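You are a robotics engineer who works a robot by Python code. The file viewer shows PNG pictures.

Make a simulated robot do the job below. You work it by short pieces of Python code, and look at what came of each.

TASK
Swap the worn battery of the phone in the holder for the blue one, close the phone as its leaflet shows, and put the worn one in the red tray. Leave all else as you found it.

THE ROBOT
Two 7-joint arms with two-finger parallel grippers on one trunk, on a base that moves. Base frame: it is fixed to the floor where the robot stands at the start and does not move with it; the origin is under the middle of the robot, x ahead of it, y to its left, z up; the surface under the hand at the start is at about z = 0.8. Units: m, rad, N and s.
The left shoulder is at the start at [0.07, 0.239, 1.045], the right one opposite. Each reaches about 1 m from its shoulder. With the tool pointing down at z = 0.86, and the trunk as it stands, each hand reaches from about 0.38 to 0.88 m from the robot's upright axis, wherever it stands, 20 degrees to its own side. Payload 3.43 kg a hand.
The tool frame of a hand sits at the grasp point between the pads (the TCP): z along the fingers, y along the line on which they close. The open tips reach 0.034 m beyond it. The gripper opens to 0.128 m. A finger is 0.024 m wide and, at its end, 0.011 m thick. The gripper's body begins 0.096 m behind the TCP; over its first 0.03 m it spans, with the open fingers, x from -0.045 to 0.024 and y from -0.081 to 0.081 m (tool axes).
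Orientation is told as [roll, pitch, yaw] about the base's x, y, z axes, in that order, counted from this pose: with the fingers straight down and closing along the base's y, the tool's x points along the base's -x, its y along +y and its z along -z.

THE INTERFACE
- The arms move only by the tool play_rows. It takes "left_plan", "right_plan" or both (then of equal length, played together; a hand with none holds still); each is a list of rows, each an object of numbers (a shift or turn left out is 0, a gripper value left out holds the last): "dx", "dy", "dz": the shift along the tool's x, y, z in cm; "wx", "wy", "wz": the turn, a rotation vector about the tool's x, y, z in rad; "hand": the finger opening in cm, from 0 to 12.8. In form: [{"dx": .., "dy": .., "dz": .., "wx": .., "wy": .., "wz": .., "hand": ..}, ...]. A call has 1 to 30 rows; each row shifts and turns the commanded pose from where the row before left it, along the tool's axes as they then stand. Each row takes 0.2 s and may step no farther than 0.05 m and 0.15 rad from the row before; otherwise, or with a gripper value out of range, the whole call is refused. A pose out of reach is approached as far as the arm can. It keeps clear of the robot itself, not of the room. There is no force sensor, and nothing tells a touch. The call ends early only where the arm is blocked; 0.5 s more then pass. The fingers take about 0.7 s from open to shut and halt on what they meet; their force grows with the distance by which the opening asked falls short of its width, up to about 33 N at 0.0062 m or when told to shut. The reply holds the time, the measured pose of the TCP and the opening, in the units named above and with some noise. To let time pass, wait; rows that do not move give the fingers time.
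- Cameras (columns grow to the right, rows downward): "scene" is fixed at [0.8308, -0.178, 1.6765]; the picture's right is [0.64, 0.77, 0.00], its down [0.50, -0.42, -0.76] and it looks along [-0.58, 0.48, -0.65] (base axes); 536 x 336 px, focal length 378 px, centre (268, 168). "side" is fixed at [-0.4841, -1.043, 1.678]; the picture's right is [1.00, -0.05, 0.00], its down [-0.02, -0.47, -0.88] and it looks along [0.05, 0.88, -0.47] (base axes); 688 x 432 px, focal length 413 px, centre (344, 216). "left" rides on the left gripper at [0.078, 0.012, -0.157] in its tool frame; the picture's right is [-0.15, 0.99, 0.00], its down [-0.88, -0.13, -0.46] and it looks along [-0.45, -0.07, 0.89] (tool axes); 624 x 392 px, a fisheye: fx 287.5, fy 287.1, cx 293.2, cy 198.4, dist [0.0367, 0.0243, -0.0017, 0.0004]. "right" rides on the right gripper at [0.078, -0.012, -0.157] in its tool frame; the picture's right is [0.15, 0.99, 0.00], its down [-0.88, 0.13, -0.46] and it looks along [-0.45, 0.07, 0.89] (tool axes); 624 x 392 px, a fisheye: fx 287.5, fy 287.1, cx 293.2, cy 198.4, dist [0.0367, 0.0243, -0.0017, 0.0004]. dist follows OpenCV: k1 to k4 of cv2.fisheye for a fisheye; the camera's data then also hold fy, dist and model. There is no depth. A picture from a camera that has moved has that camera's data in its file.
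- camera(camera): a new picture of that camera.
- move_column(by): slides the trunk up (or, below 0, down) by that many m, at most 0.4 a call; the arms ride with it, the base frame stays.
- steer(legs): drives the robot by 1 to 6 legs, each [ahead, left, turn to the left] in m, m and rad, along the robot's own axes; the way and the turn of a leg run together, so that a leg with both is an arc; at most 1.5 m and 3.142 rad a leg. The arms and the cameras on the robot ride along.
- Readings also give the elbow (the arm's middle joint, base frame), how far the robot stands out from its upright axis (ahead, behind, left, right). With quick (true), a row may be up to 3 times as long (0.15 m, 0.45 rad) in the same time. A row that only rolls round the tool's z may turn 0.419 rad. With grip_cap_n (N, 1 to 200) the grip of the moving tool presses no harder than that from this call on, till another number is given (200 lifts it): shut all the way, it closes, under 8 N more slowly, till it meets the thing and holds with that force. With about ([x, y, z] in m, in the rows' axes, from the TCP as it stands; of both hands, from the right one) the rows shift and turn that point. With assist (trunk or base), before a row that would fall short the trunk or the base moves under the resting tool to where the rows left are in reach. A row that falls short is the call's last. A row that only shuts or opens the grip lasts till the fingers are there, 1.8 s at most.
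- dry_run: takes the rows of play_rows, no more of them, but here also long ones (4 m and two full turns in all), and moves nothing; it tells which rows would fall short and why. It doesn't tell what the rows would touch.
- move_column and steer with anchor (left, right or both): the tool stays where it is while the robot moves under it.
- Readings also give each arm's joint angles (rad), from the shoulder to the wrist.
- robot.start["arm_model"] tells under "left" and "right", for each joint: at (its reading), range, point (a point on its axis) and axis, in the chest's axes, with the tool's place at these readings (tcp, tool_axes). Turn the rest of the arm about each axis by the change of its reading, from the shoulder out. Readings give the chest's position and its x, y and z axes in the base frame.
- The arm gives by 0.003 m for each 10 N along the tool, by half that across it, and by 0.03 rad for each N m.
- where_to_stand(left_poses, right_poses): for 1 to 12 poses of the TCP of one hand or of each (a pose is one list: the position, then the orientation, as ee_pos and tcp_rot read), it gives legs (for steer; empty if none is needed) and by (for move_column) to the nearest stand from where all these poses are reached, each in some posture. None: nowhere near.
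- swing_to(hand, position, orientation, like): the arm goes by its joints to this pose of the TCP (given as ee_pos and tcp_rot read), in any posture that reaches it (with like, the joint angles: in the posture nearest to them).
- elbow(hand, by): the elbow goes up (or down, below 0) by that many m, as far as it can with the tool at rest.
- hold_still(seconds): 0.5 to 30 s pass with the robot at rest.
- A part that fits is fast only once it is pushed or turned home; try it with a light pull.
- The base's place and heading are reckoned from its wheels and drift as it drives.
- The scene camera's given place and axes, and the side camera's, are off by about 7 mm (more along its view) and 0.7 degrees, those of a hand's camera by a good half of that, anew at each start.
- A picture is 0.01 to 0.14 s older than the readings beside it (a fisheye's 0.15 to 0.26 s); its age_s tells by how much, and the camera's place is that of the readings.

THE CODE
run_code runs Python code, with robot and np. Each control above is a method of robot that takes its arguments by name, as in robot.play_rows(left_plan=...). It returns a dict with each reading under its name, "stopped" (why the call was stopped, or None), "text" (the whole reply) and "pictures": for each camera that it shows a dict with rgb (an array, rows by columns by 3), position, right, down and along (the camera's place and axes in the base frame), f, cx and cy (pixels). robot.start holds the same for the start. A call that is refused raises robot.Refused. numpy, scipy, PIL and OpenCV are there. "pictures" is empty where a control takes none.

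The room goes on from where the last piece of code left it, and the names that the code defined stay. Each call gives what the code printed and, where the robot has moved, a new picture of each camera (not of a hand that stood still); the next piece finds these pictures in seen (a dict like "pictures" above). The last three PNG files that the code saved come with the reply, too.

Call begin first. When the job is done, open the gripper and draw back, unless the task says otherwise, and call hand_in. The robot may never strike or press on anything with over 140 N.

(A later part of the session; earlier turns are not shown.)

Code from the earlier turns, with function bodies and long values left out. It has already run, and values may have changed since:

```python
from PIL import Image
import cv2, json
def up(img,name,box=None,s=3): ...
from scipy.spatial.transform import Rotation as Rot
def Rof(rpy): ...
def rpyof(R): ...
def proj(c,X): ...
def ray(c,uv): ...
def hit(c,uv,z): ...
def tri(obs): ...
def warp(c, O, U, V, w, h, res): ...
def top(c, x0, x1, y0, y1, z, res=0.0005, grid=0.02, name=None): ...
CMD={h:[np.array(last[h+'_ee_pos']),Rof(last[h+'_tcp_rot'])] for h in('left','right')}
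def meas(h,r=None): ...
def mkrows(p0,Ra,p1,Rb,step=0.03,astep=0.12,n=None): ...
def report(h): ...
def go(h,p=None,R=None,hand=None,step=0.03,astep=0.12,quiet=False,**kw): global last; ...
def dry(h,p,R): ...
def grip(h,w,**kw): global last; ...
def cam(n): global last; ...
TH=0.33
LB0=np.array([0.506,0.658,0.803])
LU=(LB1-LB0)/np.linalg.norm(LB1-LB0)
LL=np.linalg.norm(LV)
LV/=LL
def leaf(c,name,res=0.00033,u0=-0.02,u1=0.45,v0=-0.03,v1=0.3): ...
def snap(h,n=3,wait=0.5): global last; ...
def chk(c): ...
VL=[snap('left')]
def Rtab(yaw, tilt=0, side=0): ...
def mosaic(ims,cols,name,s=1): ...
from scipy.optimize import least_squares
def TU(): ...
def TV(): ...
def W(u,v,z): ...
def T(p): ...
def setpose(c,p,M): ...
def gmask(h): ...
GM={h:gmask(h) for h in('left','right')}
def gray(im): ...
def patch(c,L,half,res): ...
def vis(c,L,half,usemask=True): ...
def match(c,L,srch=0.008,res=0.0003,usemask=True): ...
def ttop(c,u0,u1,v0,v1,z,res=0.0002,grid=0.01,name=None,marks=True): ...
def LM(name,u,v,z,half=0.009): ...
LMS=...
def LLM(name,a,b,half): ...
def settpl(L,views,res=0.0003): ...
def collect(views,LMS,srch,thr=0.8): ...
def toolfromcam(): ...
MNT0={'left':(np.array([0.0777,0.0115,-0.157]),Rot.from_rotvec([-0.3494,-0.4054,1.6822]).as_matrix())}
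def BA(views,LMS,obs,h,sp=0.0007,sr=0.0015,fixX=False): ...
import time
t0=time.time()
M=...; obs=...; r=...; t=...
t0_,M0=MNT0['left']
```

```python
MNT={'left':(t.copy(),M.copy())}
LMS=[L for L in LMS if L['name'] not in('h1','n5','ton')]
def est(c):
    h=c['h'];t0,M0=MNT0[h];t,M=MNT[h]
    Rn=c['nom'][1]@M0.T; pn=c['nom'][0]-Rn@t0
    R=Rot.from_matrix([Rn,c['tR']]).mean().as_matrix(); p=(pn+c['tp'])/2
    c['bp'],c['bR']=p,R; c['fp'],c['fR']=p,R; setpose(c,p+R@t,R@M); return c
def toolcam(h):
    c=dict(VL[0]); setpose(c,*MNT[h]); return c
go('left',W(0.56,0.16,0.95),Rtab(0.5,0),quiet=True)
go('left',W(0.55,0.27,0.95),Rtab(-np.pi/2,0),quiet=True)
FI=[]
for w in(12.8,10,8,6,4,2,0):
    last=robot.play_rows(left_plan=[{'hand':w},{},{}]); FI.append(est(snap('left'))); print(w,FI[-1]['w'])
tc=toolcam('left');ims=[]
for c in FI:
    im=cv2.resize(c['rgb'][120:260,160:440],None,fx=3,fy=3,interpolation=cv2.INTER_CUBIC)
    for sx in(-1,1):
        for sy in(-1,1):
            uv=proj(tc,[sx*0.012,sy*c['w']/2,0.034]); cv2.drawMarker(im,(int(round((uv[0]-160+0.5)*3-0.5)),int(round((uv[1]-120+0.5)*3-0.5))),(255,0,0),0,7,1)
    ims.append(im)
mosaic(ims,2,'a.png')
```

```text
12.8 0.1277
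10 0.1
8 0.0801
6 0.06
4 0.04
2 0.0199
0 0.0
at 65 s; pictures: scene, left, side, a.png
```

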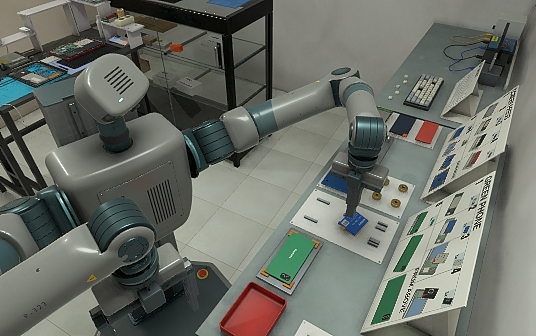

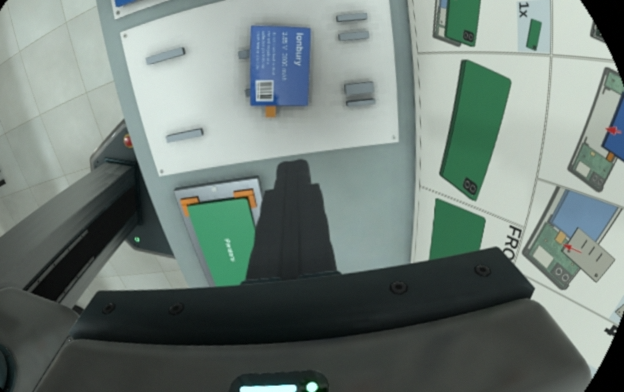

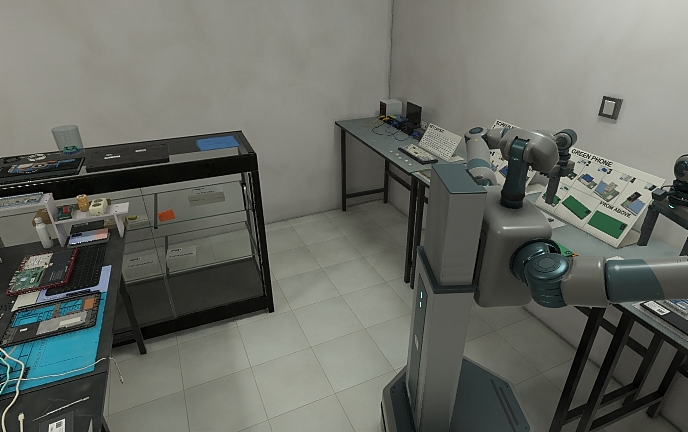

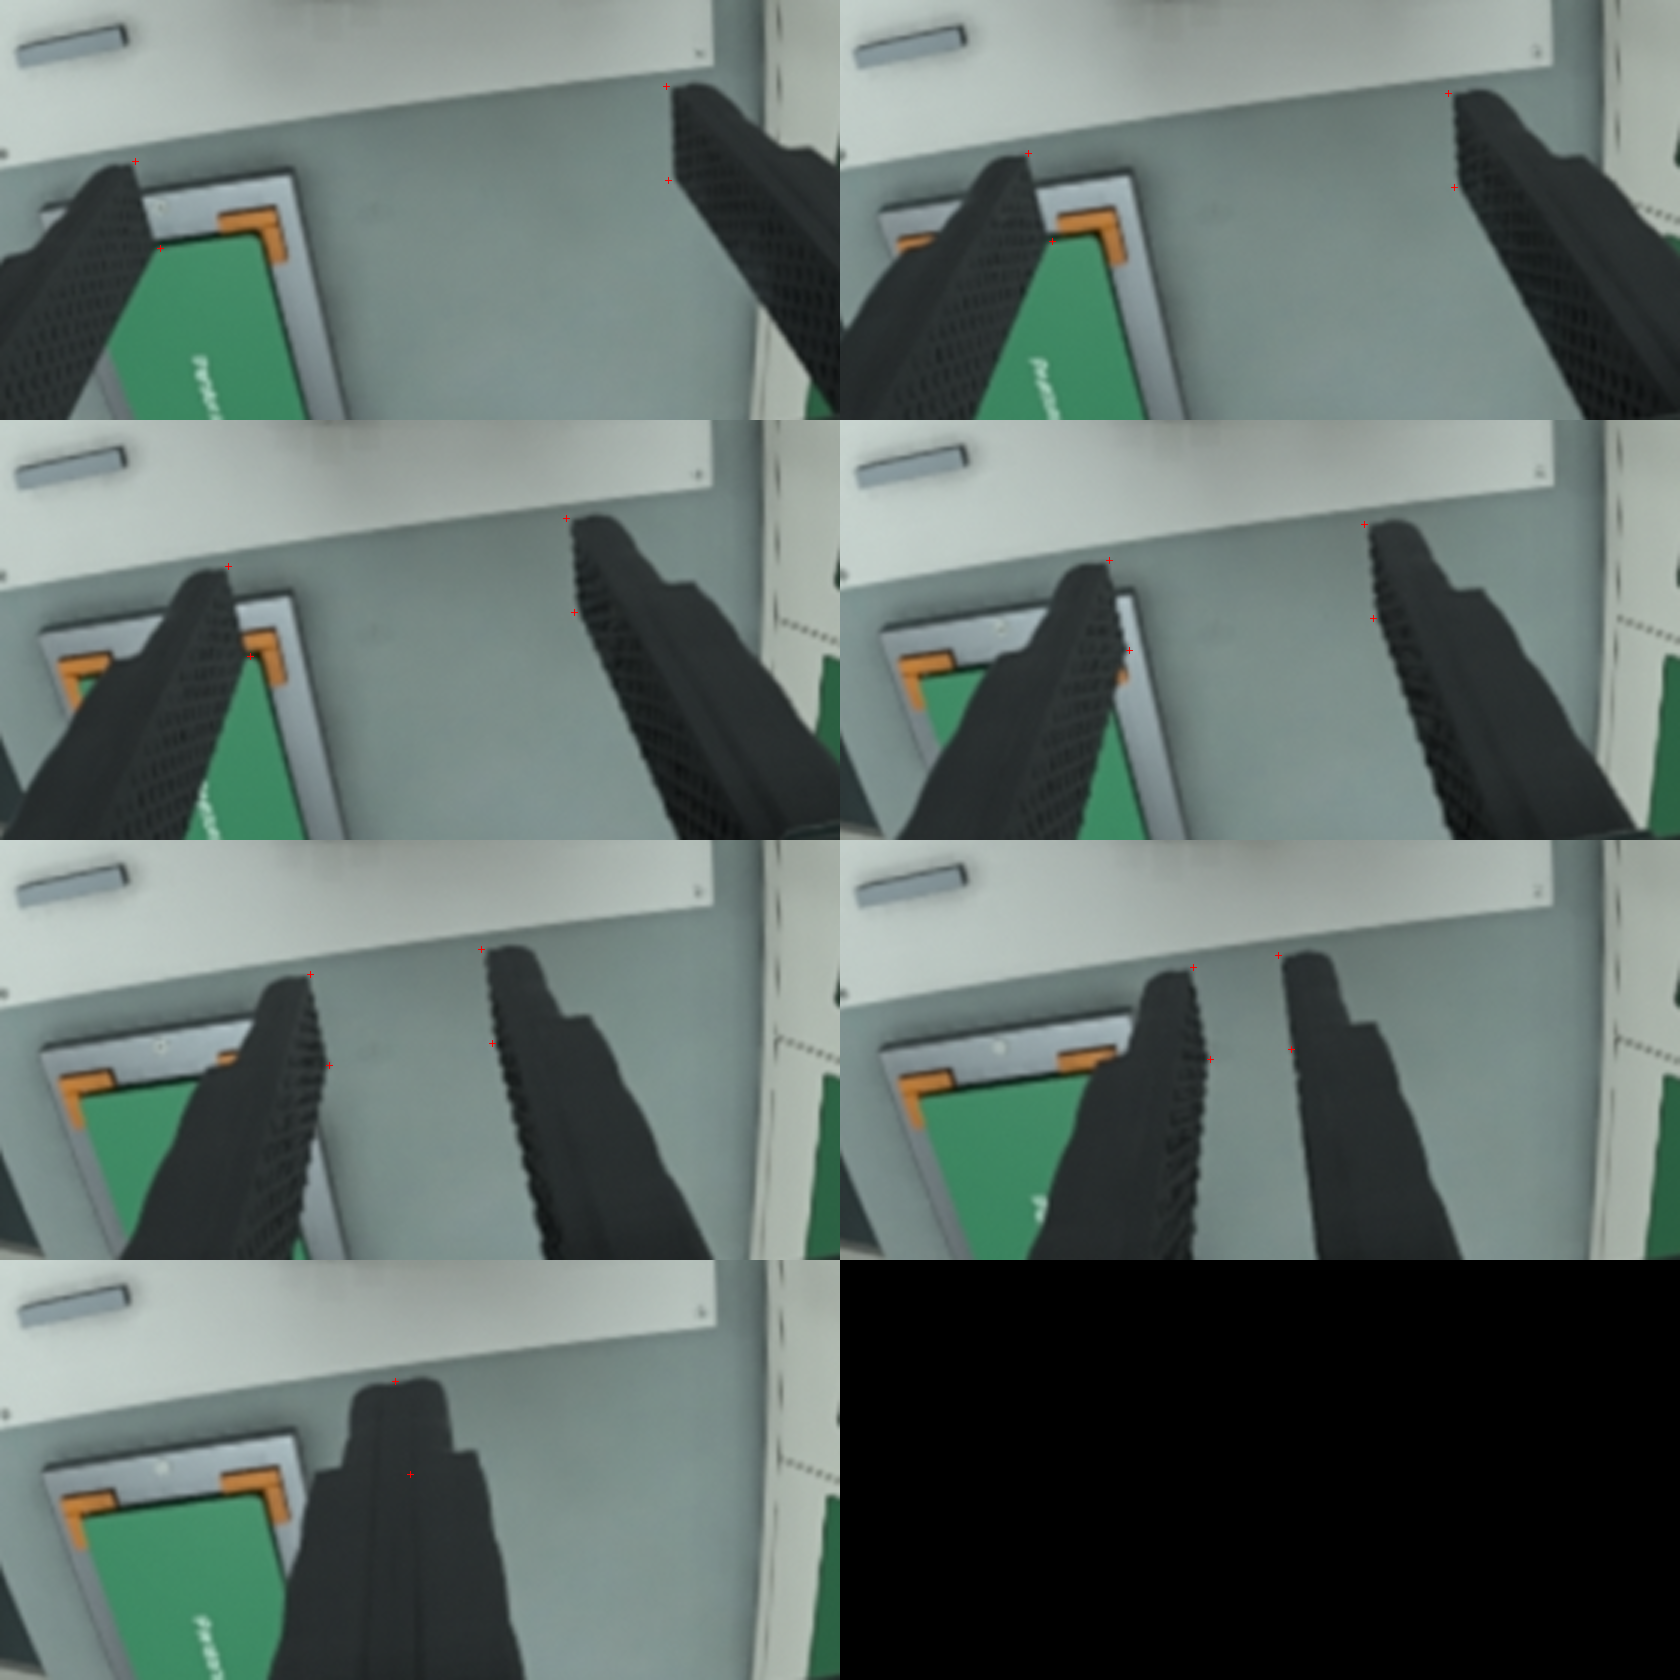

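```python
ims=[]
res=0.0001
for sy in(1,-1):
  for c in FI[:6]:
    cc=dict(c); setpose(cc,*MNT['left'])
    y0=sy*c['w']/2
    im=warp(cc,[0.012,y0-0.005 if sy>0 else y0-0.02,0.045],[0,1,0],[0,0,-1],250,450,res).copy()
    g=gray(im)
    # tip edge at 4 mm outside of pad face; outer edge at z=0.022
    col=int(((y0+sy*0.004)-(y0-0.005 if sy>0 else y0-0.02))/res)
    pr=g[:,col-8:col+8].mean(1); hi=np.median(pr[20:60]);lo=np.median(pr[180:220]); k=60+np.argmax(pr[60:]<(hi+lo)/2)
    row=g[260:300].mean(0); row=row if sy<0 else row[::-1]; hi=np.median(row[5:35]);lo=np.median(row[130:170]); k2=35+np.argmax(row[35:]<(hi+lo)/2)
    print(sy,c['w'],'tip z',round(45-k*0.1,2),'outer',round(20-k2*0.1,2))
    cv2.line(im,(0,110),(250,110),(255,0,0),1); x=50 if sy>0 else 200; cv2.line(im,(x,0),(x,450),(255,0,0),1)
    ims.append(im)
mosaic(ims,6,'a.png')
```

```text
1 0.1277 tip z 33.1 outer 10.8
1 0.1 tip z 33.2 outer 11.0
1 0.0801 tip z 33.4 outer 11.1
1 0.06 tip z 33.2 outer 11.3
1 0.04 tip z 33.3 outer 11.5
1 0.0199 tip z 33.2 outer 11.8
-1 0.1277 tip z 33.4 outer 10.1
-1 0.1 tip z 33.6 outer 9.5
-1 0.0801 tip z 33.7 outer 9.6
-1 0.06 tip z 33.6 outer 9.9
-1 0.04 tip z 33.8 outer 10.1
-1 0.0199 tip z 33.4 outer 10.3
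at 65 s; pictures: a.png
```

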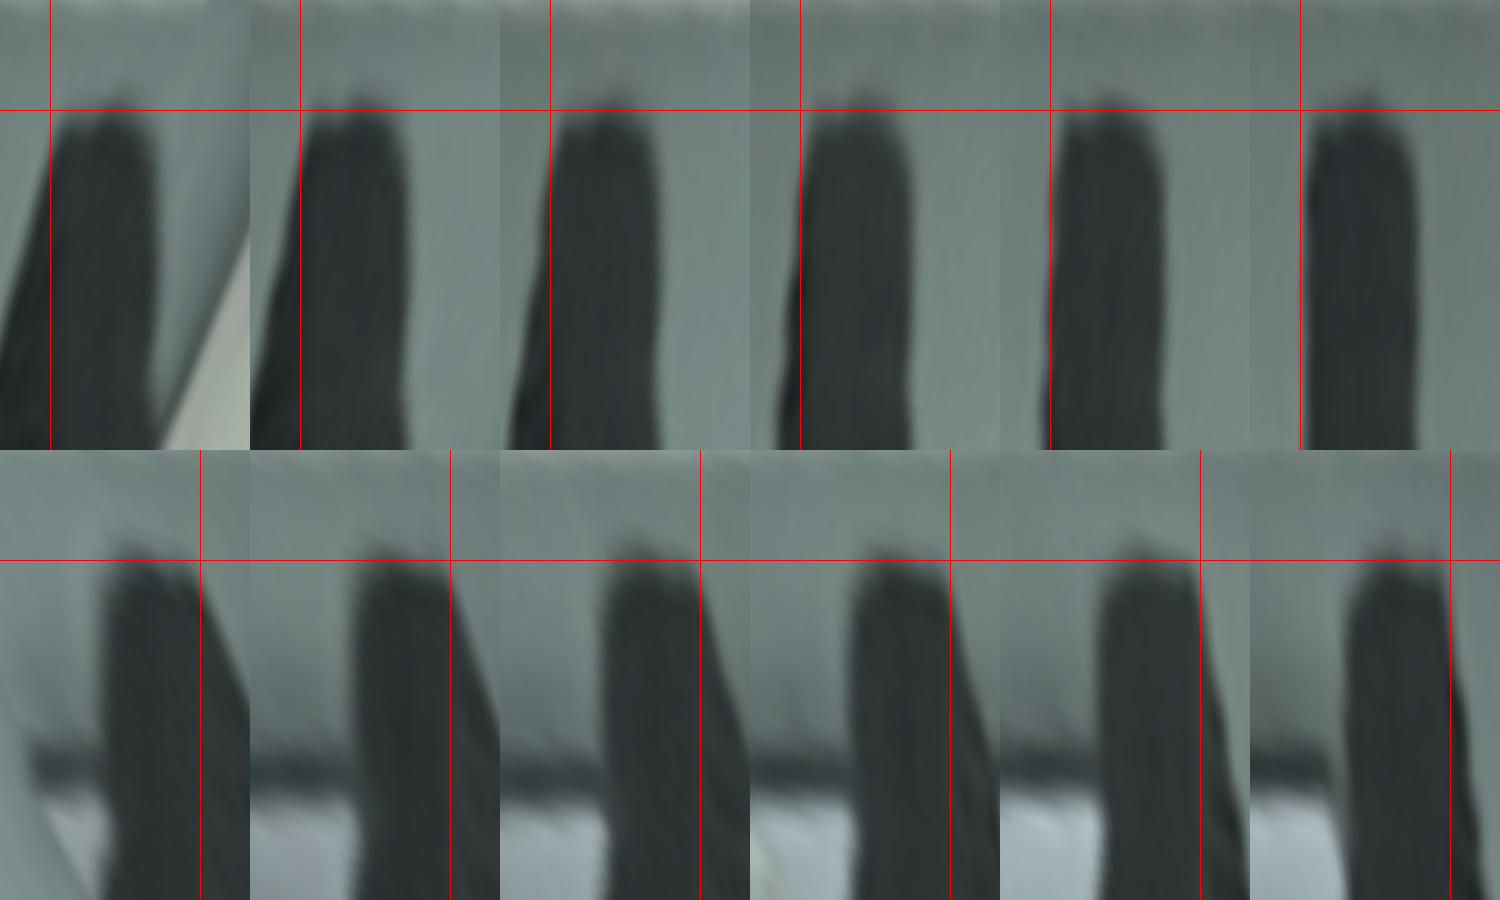

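```python
grip('left',12.8)
go('left',W(0.46,0.14,0.93),Rtab(0,-0.4),quiet=True)
dry('left',W(0.46,0.14,0.885),Rtab(0,-0.8))
go('left',W(0.46,0.14,0.885),Rtab(0,-0.8))
S1=est(snap('left',5)); VL.append(S1)
up(S1['rgb'],'a.png',(100,0,500,260),4)
go('left',W(0.53,0.35,0.89),Rtab(0,-0.7))
S2=est(snap('left',5)); VL.append(S2)
up(S2['rgb'],'b.png',(100,0,500,260),4)
```

```text
left pos [0.4334 0.4318 0.952 ] rpy [-3.00e-03  1.00e-03 -1.24e+00] err mm [ 0.6 -1.9  2. ] rot err [-0.     0.003  0.001] grip 0.1279 stopped None
left hand would fall short: row 1, 2, 3 (row 1: joint 4 at its end (1 is at the shoulder); short by 0.014 m and 0.122 rad; the last pose is in reach with the trunk moved by -0.2 m; with assist the robot looks for a place from which the rows are in reach)
left pos [0.4054 0.3346 0.938 ] rpy [ 0.075 -0.264 -0.245] err mm [15.6 53.1 53. ] rot err [ 0.043  0.544 -0.522] grip 0.1279 stopped None
left pos [0.5165 0.5272 0.9237] rpy [ 0.075 -0.165 -0.24 ] err mm [128.5  24.3  33.7] rot err [ 0.045  0.544 -0.524] grip 0.1279 stopped None
at 72 s; pictures: scene, left, side, a.png, b.png
```

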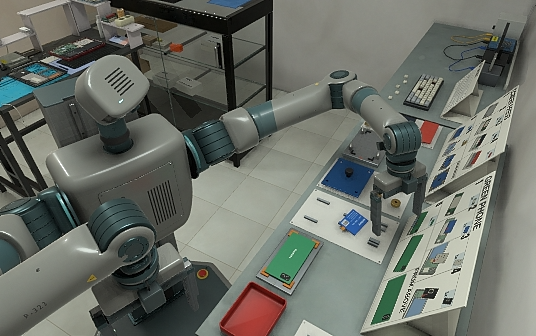

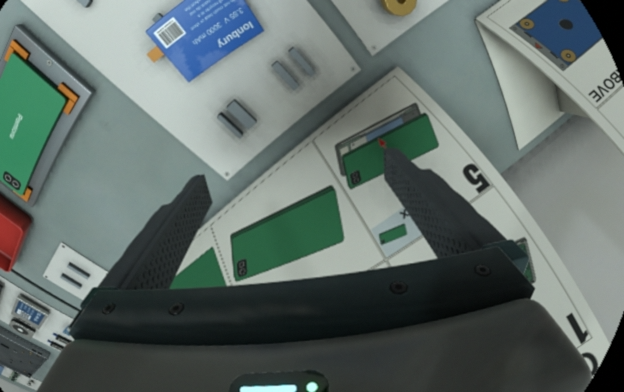

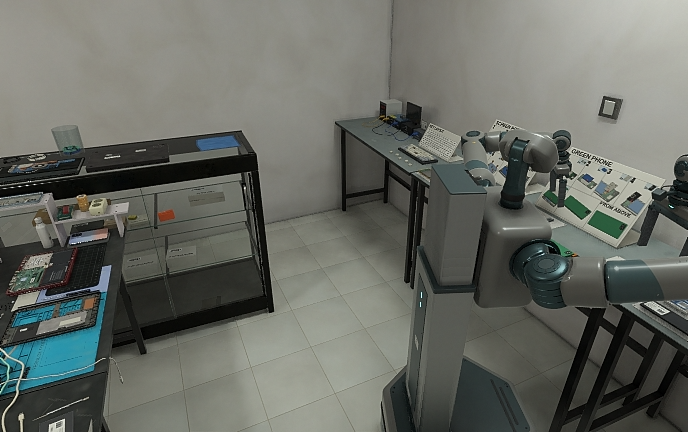

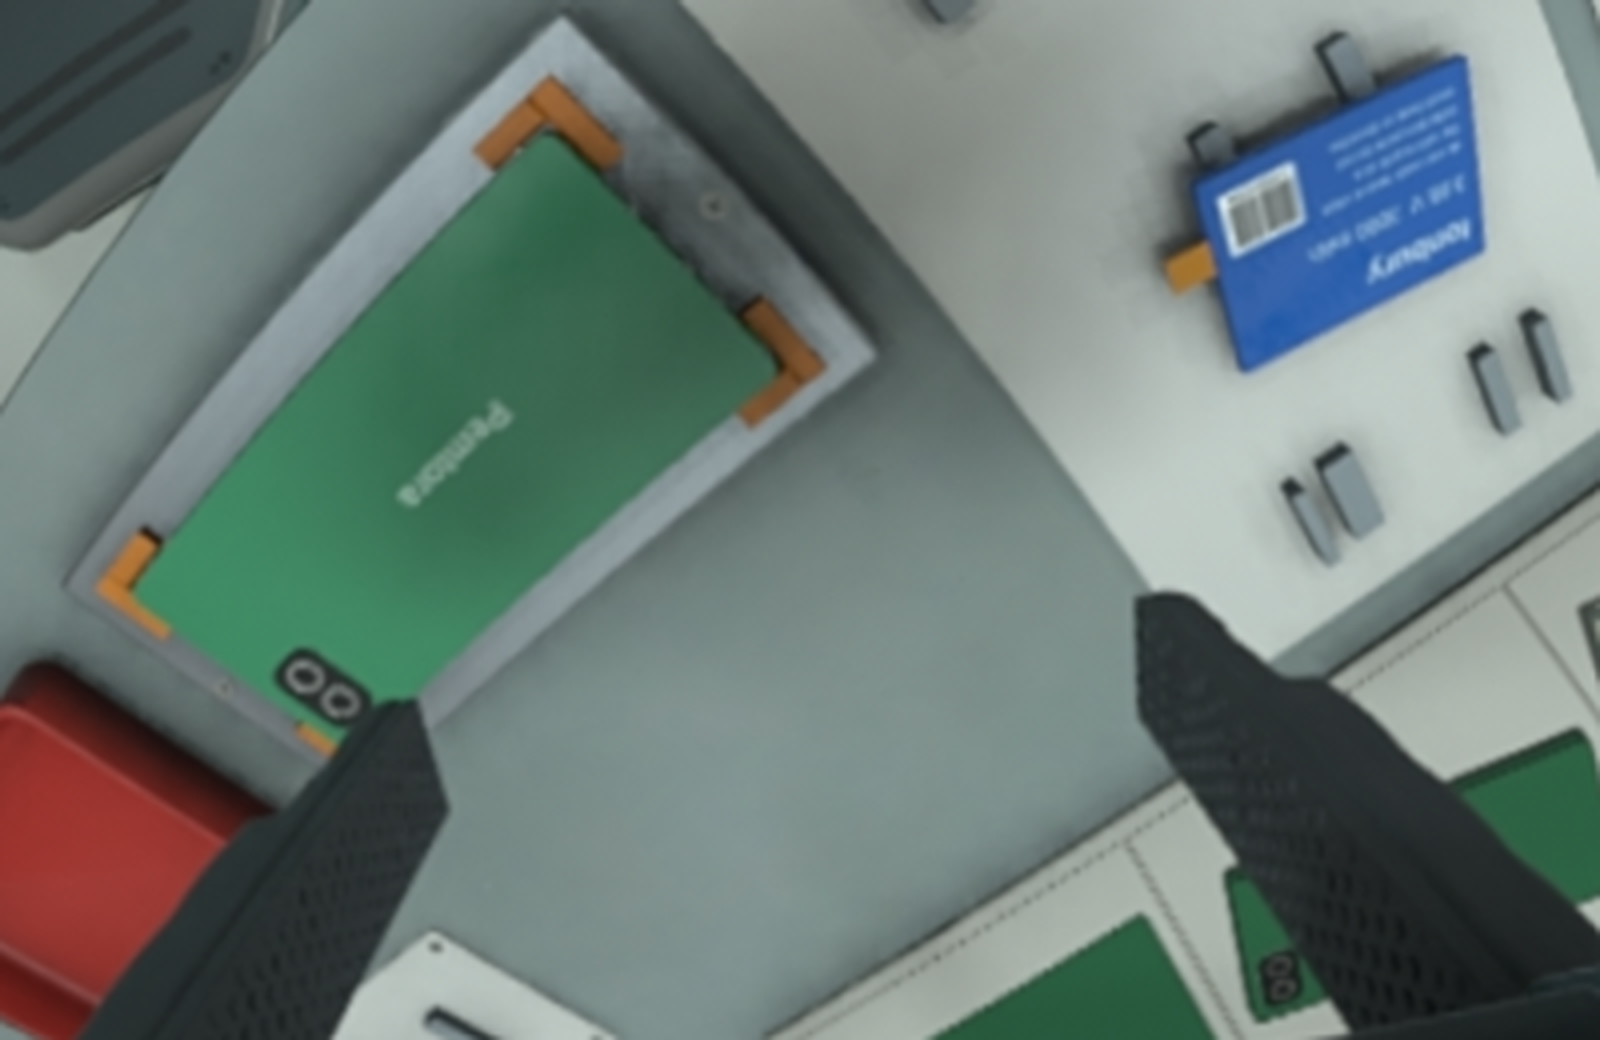

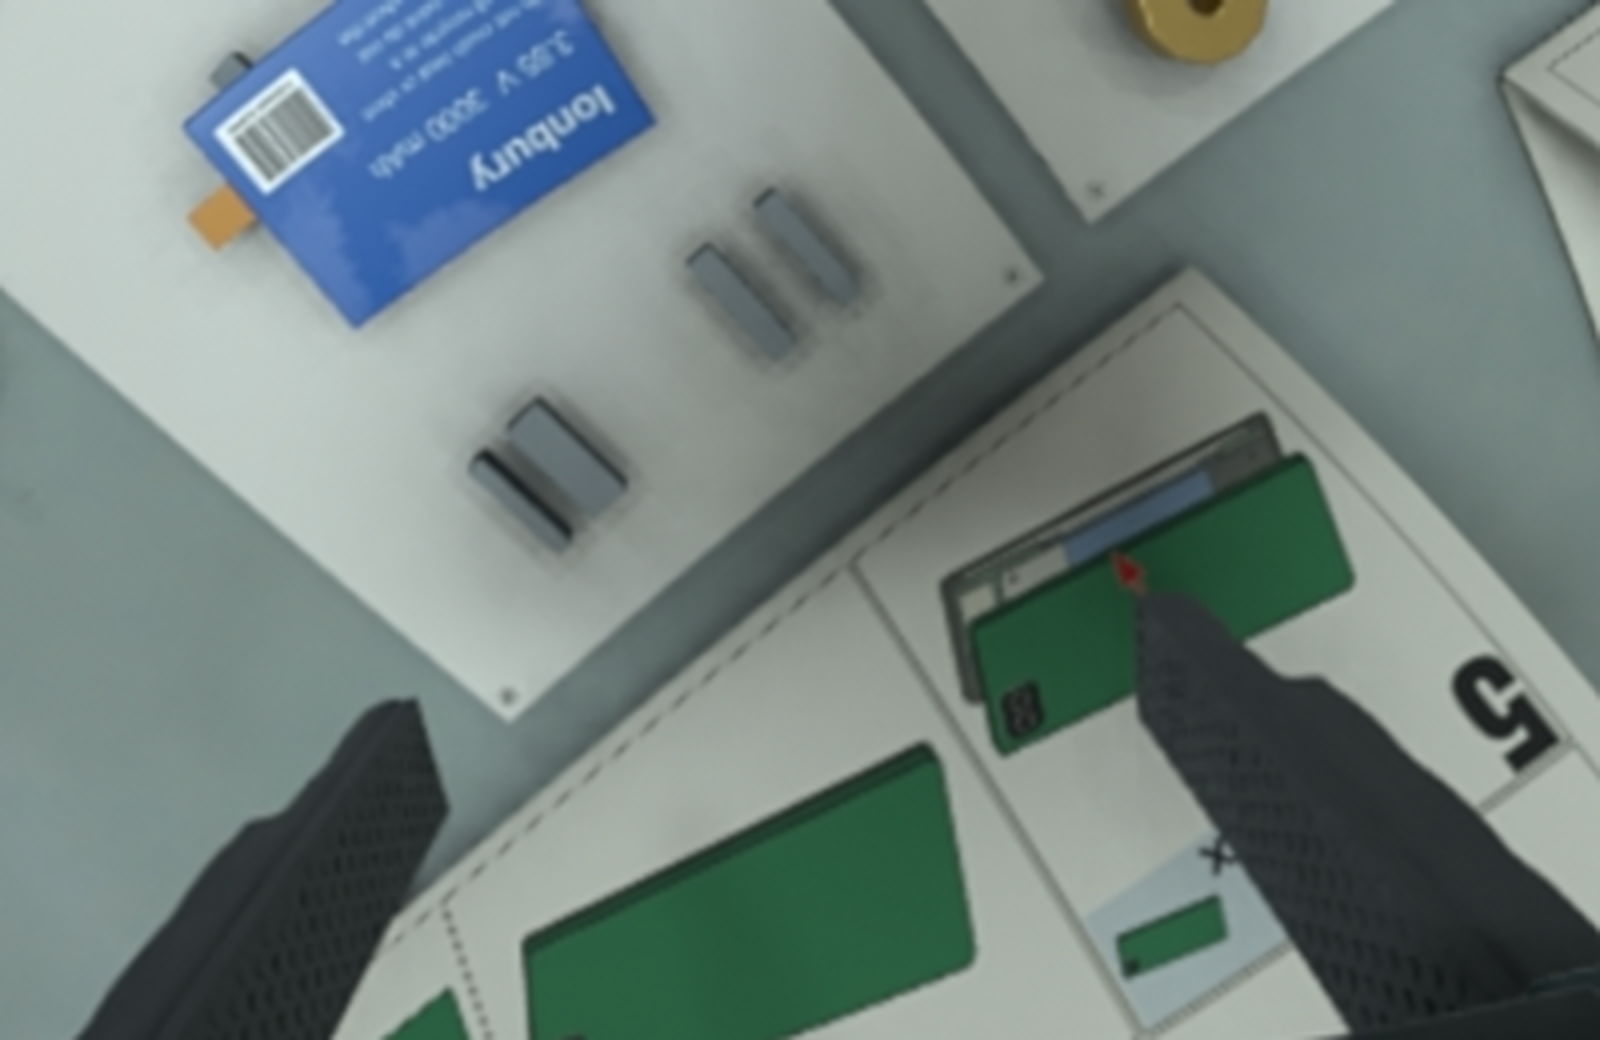

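```python
class Bad(Exception): pass
def sync(h):
    c=snap(h,1); 
    if h in MNT: est(c); CMD[h]=[c['bp']-np.array([0,0,0.001]),c['bR']]
    else: CMD[h]=list(meas(h))
def go(h,p=None,R=None,hand=None,step=0.03,astep=0.12,quiet=False,tol=0.008,check=True,**kw):
    global last
    p0,Ra=CMD[h]
    p=p0.copy() if p is None else np.array(p,float); R=Ra if R is None else R
    rows=mkrows(p0,Ra,p,R,step,astep)
    if hand is not None: rows[0]['hand']=float(hand)
    if check:
        tx=robot.dry_run(**{h+'_plan':rows if len(rows)<=30 else mkrows(p0,Ra,p,R,n=30)})['text']
        if 'every row is in reach' not in tx: raise Bad(tx)
    for i in range(0,len(rows),30):
        last=robot.play_rows(**{h+'_plan':rows[i:i+30]},**kw)
        if last['stopped']:
            tx=last['text']; sync(h); raise Bad('STOPPED '+tx)
    CMD[h]=[p,R]
    pm,Rm=meas(h)
    if np.linalg.norm(pm-p)>tol or Rot.from_matrix(Rm@R.T).magnitude()>0.04:
        report(h); tx=last['text']; sync(h); raise Bad('OFF '+tx)
    if not quiet: report(h)
    return True
def report(h):
    p,R=meas(h)
    print(h,'uvz',np.round(T(p)*1000,1),'err mm',np.round(T(p-CMD[h][0])*1000,1),'rot err',np.round(T(Rot.from_matrix(R@CMD[h][1].T).as_rotvec())*1000,0),'grip',last[h+'_grip_width'],'q',np.round(last[h+'_joint angles'],2),'t',last['t'])
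sync('left')
go('left',W(0.55,0.33,0.97),Rtab(-0.6))
go('left',W(0.55,0.40,1.0),Rtab(-np.pi/2))
print(np.round(T(CMD['right'][0]),3))
def Rlook(az,dip,roll=0):
    # tool z heads along bench azimuth az (0 = +u, pi/2 = +v), dipped below horizontal by dip; camera on the under side
    return Rtab(az,-(np.pi/2-dip))
for az,dip,p in [(np.pi/2,0.5,W(0.45,0.02,0.90)),(0.9,0.45,W(0.46,0.12,0.89)),(0.6,0.45,W(0.46,0.14,0.89))]:
    print(robot.where_to_stand(right_poses=[list(p)+list(rpyof(Rlook(az,dip)))])['text']); dry('right',p,Rlook(az,dip))
```

```text
left uvz [549.3 330.5 969.2] err mm [-0.7  0.5 -0.8] rot err [-3. -1.  7.] grip 0.1279 q [ 2.37  1.44 -1.96  2.08  1.86 -1.87  0.4 ] t 74.2
left uvz [ 549.1  401.7 1000.6] err mm [-0.9  1.7  0.6] rot err [-1.  1.  4.] grip 0.1279 q [ 2.79  1.52 -2.28  1.97  1.82 -2.02 -0.76] t 76.9
[ 0.387 -0.259  1.05 ]
legs: []
by: 0.0
every row is in reach
legs: []
by: 0.0
every row is in reach
legs: []
by: 0.0
every row is in reach
at 77 s; pictures: scene, left, side
```

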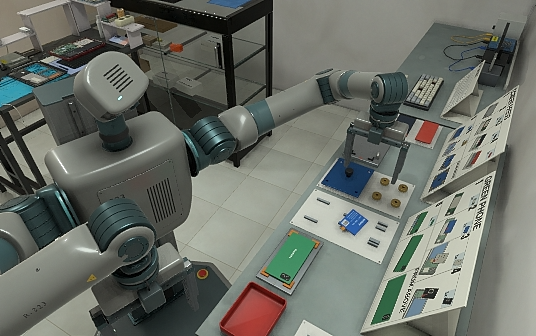

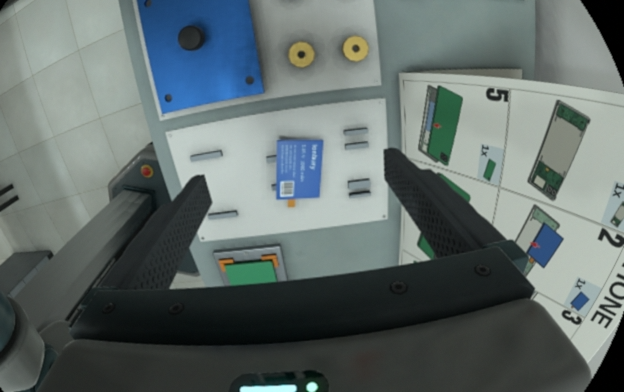

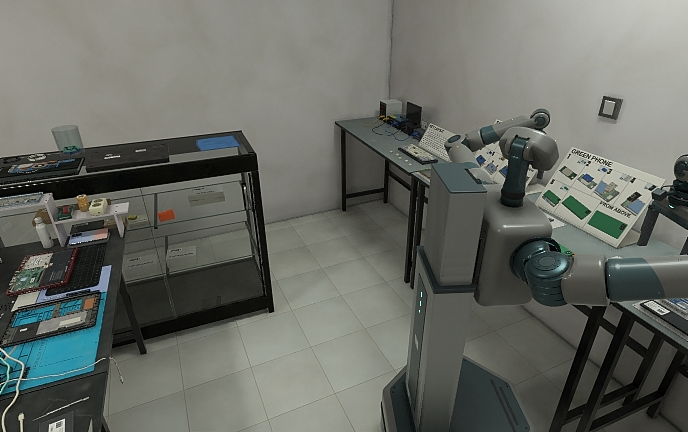

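```python
go('left',W(0.53,0.52,1.03),Rtab(-np.pi/2),quiet=True)
VR=[]
for p,R in [(W(0.54,0.05,0.98),Rtab(0)),(W(0.52,0.16,0.96),Rtab(0.7)),(W(0.50,0.13,0.96),Rtab(np.pi/2)),(W(0.50,0.16,0.95),Rlook(np.pi/2,0.9)),(W(0.47,0.15,0.91),Rlook(0.9,0.6)),(W(0.47,0.16,0.89),Rlook(0.7,0.45))]:
    go('right',p,R); VR.append(snap('right',4))
up(VR[-1]['rgb'],'a.png',(100,0,500,260),4)
mosaic([c['rgb'] for c in VR],3,'b.png',0.8)
```

```text
Traceback (most recent call last):
  File "code16", line 2, in <module>
    go('left',W(0.53,0.52,1.03),Rtab(-np.pi/2),quiet=True)
    ~~^^^^^^^^^^^^^^^^^^^^^^^^^^^^^^^^^^^^^^^^^^^^^^^^^^^^
  File "code15", line 15, in go
    if 'every row is in reach' not in tx: raise Bad(tx)
                                          ^^^^^^^^^^^^^
Bad: left hand would fall short: row 1, 2, 3, 4, 5 (row 1: joint 1, 6 at its end (1 is at the shoulder); short by 0.02 m and 0.0 rad; another posture of the arm reaches the last pose; with assist the robot looks for a place from which the rows are in reach)
at 77 s; pictures: scene, side
```

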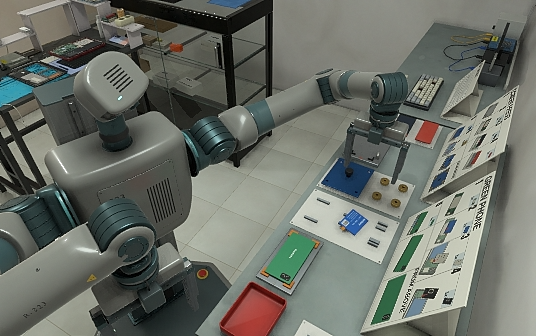

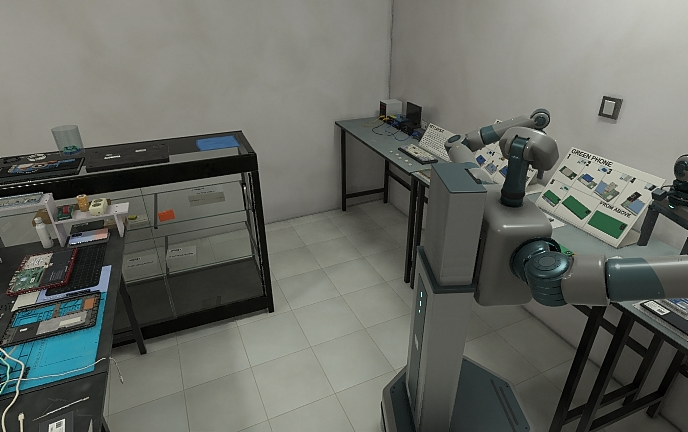

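```python
last=robot.move_column(by=0.12); print(last['text'])
sync('left');sync('right')
go('left',W(0.55,0.47,1.03),Rtab(-np.pi/2))
VR=[]
for p,R in [(W(0.54,0.05,0.98),Rtab(0)),(W(0.52,0.16,0.96),Rtab(0.7)),(W(0.50,0.13,0.96),Rtab(np.pi/2)),(W(0.50,0.16,0.95),Rlook(np.pi/2,0.9)),(W(0.47,0.15,0.91),Rlook(0.9,0.6)),(W(0.47,0.16,0.89),Rlook(0.7,0.45))]:
    go('right',p,R); VR.append(snap('right',4))
up(VR[-1]['rgb'],'a.png',(100,0,500,260),4)
mosaic([c['rgb'] for c in VR],3,'b.png',0.8)
```

```text
t: 79.1
left_ee_pos: [0.3887, 0.558, 1.12]
left_tcp_rot: [-0.003, -0.001, -1.237]
left_grip_width: 0.1279
left_joint angles: [2.789, 1.524, -2.279, 1.965, 1.827, -2.019, -0.756]
left_elbow: [0.1054, 0.6661, 1.2036]
right_ee_pos: [0.4506, -0.1203, 1.1702]
right_tcp_rot: [-0.002, 0.001, 0.003]
right_grip_width: 0.1279
right_joint angles: [1.991, 0.585, -1.388, 2.046, 2.08, -1.761, 1.545]
right_elbow: [0.4102, -0.4481, 1.3285]
trunk travel left (down, up): [-0.651, 0.289]
robot x, y, heading: [0.0009, -0.0025, 0.001]
stands out: [0.515, 0.299, 0.739, 0.52]
chest position: [0.003, 0.0015, 1.1691]
chest axes: [[1.0, 0.0, -0.0031], [0.0, 1.0, -0.0014], [0.0031, 0.0014, 1.0]]
Traceback (most recent call last):
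  File "code17", line 4, in <module>
    go('left',W(0.55,0.47,1.03),Rtab(-np.pi/2))
    ~~^^^^^^^^^^^^^^^^^^^^^^^^^^^^^^^^^^^^^^^^^
  File "code15", line 15, in go
    if 'every row is in reach' not in tx: raise Bad(tx)
                                          ^^^^^^^^^^^^^
Bad: left hand would fall short: row 1, 2 (row 1: joint 1, 6 at its end (1 is at the shoulder); short by 0.01 m and 0.0 rad; another posture of the arm reaches the last pose; with assist the robot looks for a place from which the rows are in reach)
at 80 s; pictures: scene, right, left, side
```

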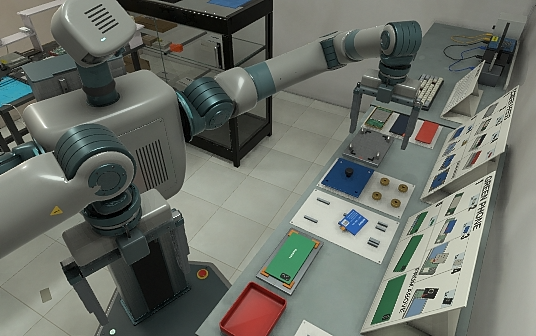

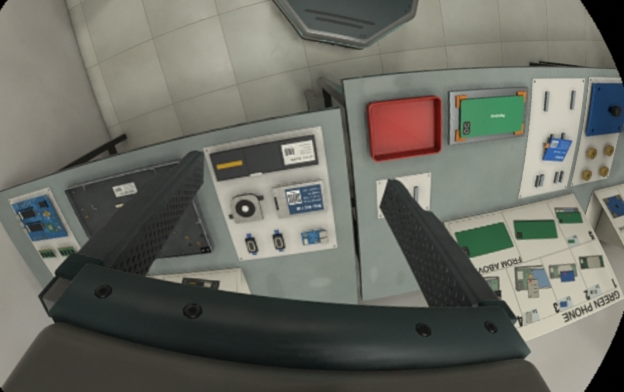

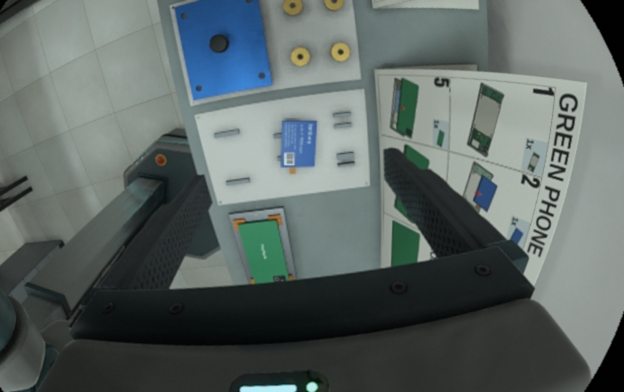

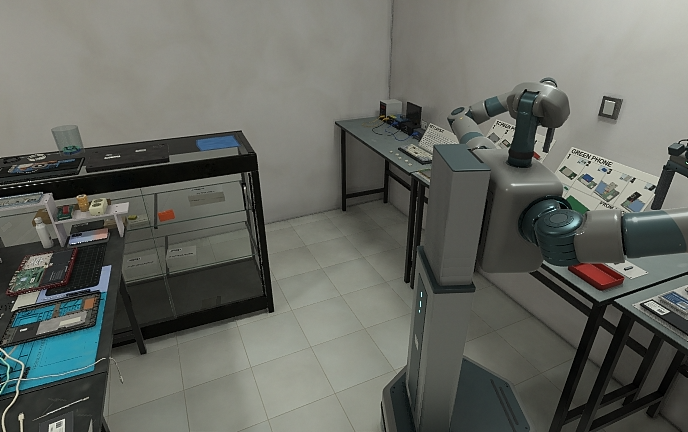

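```python
def swing(h,p,R,like):
    global last
    last=robot.swing_to(hand=h,position=[float(x) for x in p],orientation=[float(x) for x in rpyof(R)],like=like)
    CMD[h]=[np.array(p,float),R]; report(h)
swing('left',W(0.55,0.44,1.05),Rtab(-np.pi/2),[1.6,1.25,-1.2,2.0,1.8,-1.85,-0.3])
VR=[]
for p,R in [(W(0.54,0.05,0.98),Rtab(0)),(W(0.52,0.16,0.96),Rtab(0.7)),(W(0.50,0.13,0.96),Rtab(np.pi/2)),(W(0.50,0.16,0.95),Rlook(np.pi/2,0.9)),(W(0.47,0.15,0.91),Rlook(0.9,0.6)),(W(0.47,0.16,0.89),Rlook(0.7,0.45))]:
    go('right',p,R); VR.append(snap('right',4))
up(VR[-1]['rgb'],'a.png',(100,0,500,260),4)
mosaic([c['rgb'] for c in VR],3,'b.png',0.8)
```

```text
left uvz [ 550.6  440.1 1050.4] err mm [0.6 0.1 0.4] rot err [-4.  2. -2.] grip 0.1279 q [ 0.97  1.71 -0.72  1.98  1.75 -1.77 -0.92] t 85.6
right uvz [539.5  50.5 981.5] err mm [-0.5  0.5  1.5] rot err [ 2.  1. -7.] grip 0.1279 q [ 1.7  -0.21 -1.6   1.43  1.7  -1.53  1.31] t 89.0
Traceback (most recent call last):
  File "code18", line 9, in <module>
    go('right',p,R); VR.append(snap('right',4))
    ~~^^^^^^^^^^^^^
  File "code15", line 15, in go
    if 'every row is in reach' not in tx: raise Bad(tx)
                                          ^^^^^^^^^^^^^
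Bad: right hand would fall short: row 6 (row 6: joint 2 at its end (1 is at the shoulder); short by 0.021 m and 0.122 rad; no clear posture reaches the last pose from here; it does with the base 0.071 m ahead and 0.071 to the left; it does with the tool turned by [0.14, 0.227, 0.0] rad about the base axes; with assist the robot looks for a place from which the rows are in reach)
at 90 s; pictures: scene, right, left, side
```

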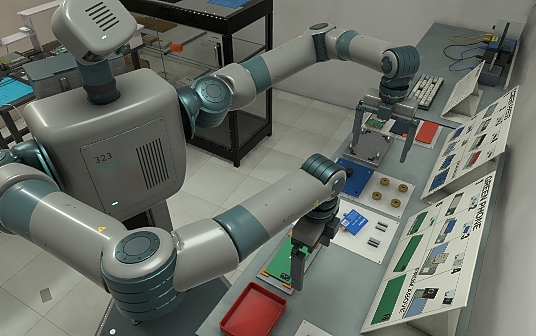

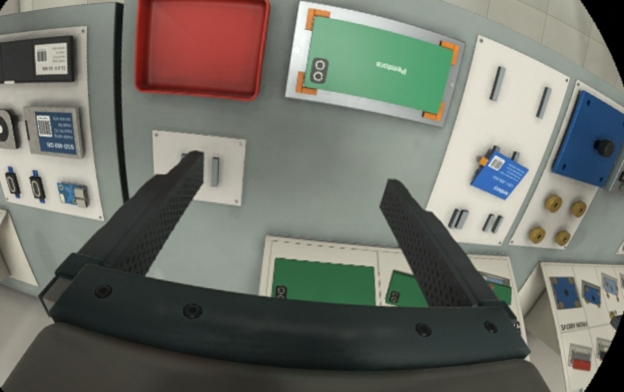

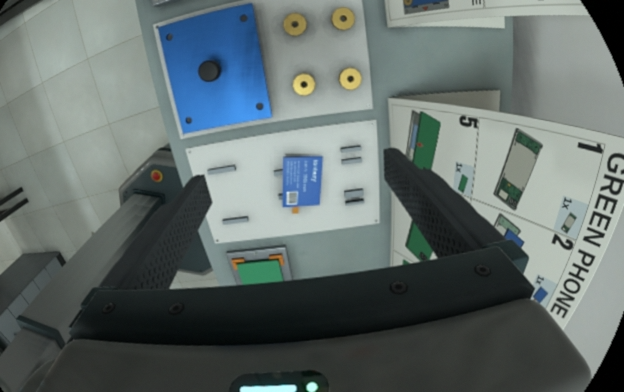

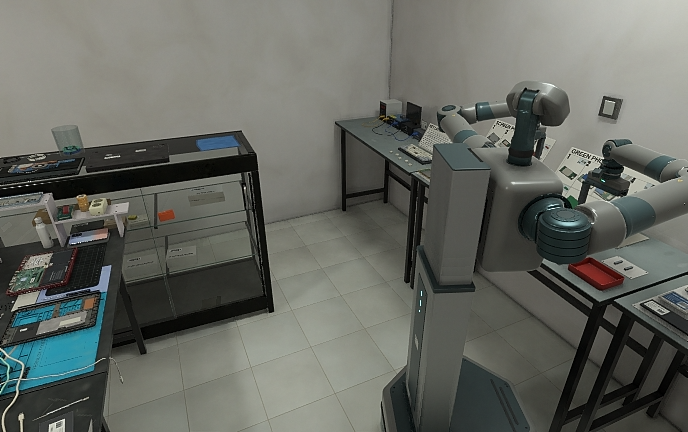

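```python
for p,R in [(W(0.50,0.04,0.96),Rtab(0.8)),(W(0.47,0.04,0.96),Rtab(np.pi/2)),(W(0.50,0.16,0.95),Rlook(np.pi/2,0.9)),(W(0.47,0.15,0.91),Rlook(0.9,0.6)),(W(0.47,0.16,0.89),Rlook(0.7,0.45))]:
    go('right',p,R); VR.append(snap('right',4))
up(VR[-1]['rgb'],'a.png',(100,0,500,260),4)
mosaic([c['rgb'] for c in VR],3,'b.png',0.8)
```

```text
right uvz [500.6  40.7 958.9] err mm [ 0.6  0.7 -1.1] rot err [-1.  1. -0.] grip 0.1279 q [ 1.66 -0.16 -1.61  1.6   1.66 -1.52  0.62] t 91.5
right uvz [470.4  39.6 960.7] err mm [ 0.4 -0.4  0.7] rot err [ 3.  1. -5.] grip 0.1279 q [ 1.64 -0.14 -1.57  1.7   1.64 -1.54 -0.05] t 93.9
right uvz [502.3 159.8 949.7] err mm [ 2.3 -0.2 -0.3] rot err [-1. -3. -2.] grip 0.1279 q [ 1.36 -0.1  -1.44  1.65  1.49 -1.08 -0.21] t 96.1
right uvz [471.5 150.8 909.9] err mm [ 1.5  0.8 -0.1] rot err [ 3.  3. -3.] grip 0.1279 q [ 1.   -0.02 -1.48  2.08  0.44 -1.19  0.77] t 98.5
right uvz [471.7 161.2 889.3] err mm [ 1.7  1.2 -0.7] rot err [ 3. -4. -5.] grip 0.1279 q [ 0.82 -0.06 -1.53  2.07  0.02 -1.24  0.91] t 100.9
at 101 s; pictures: scene, right, side, a.png, b.png
```

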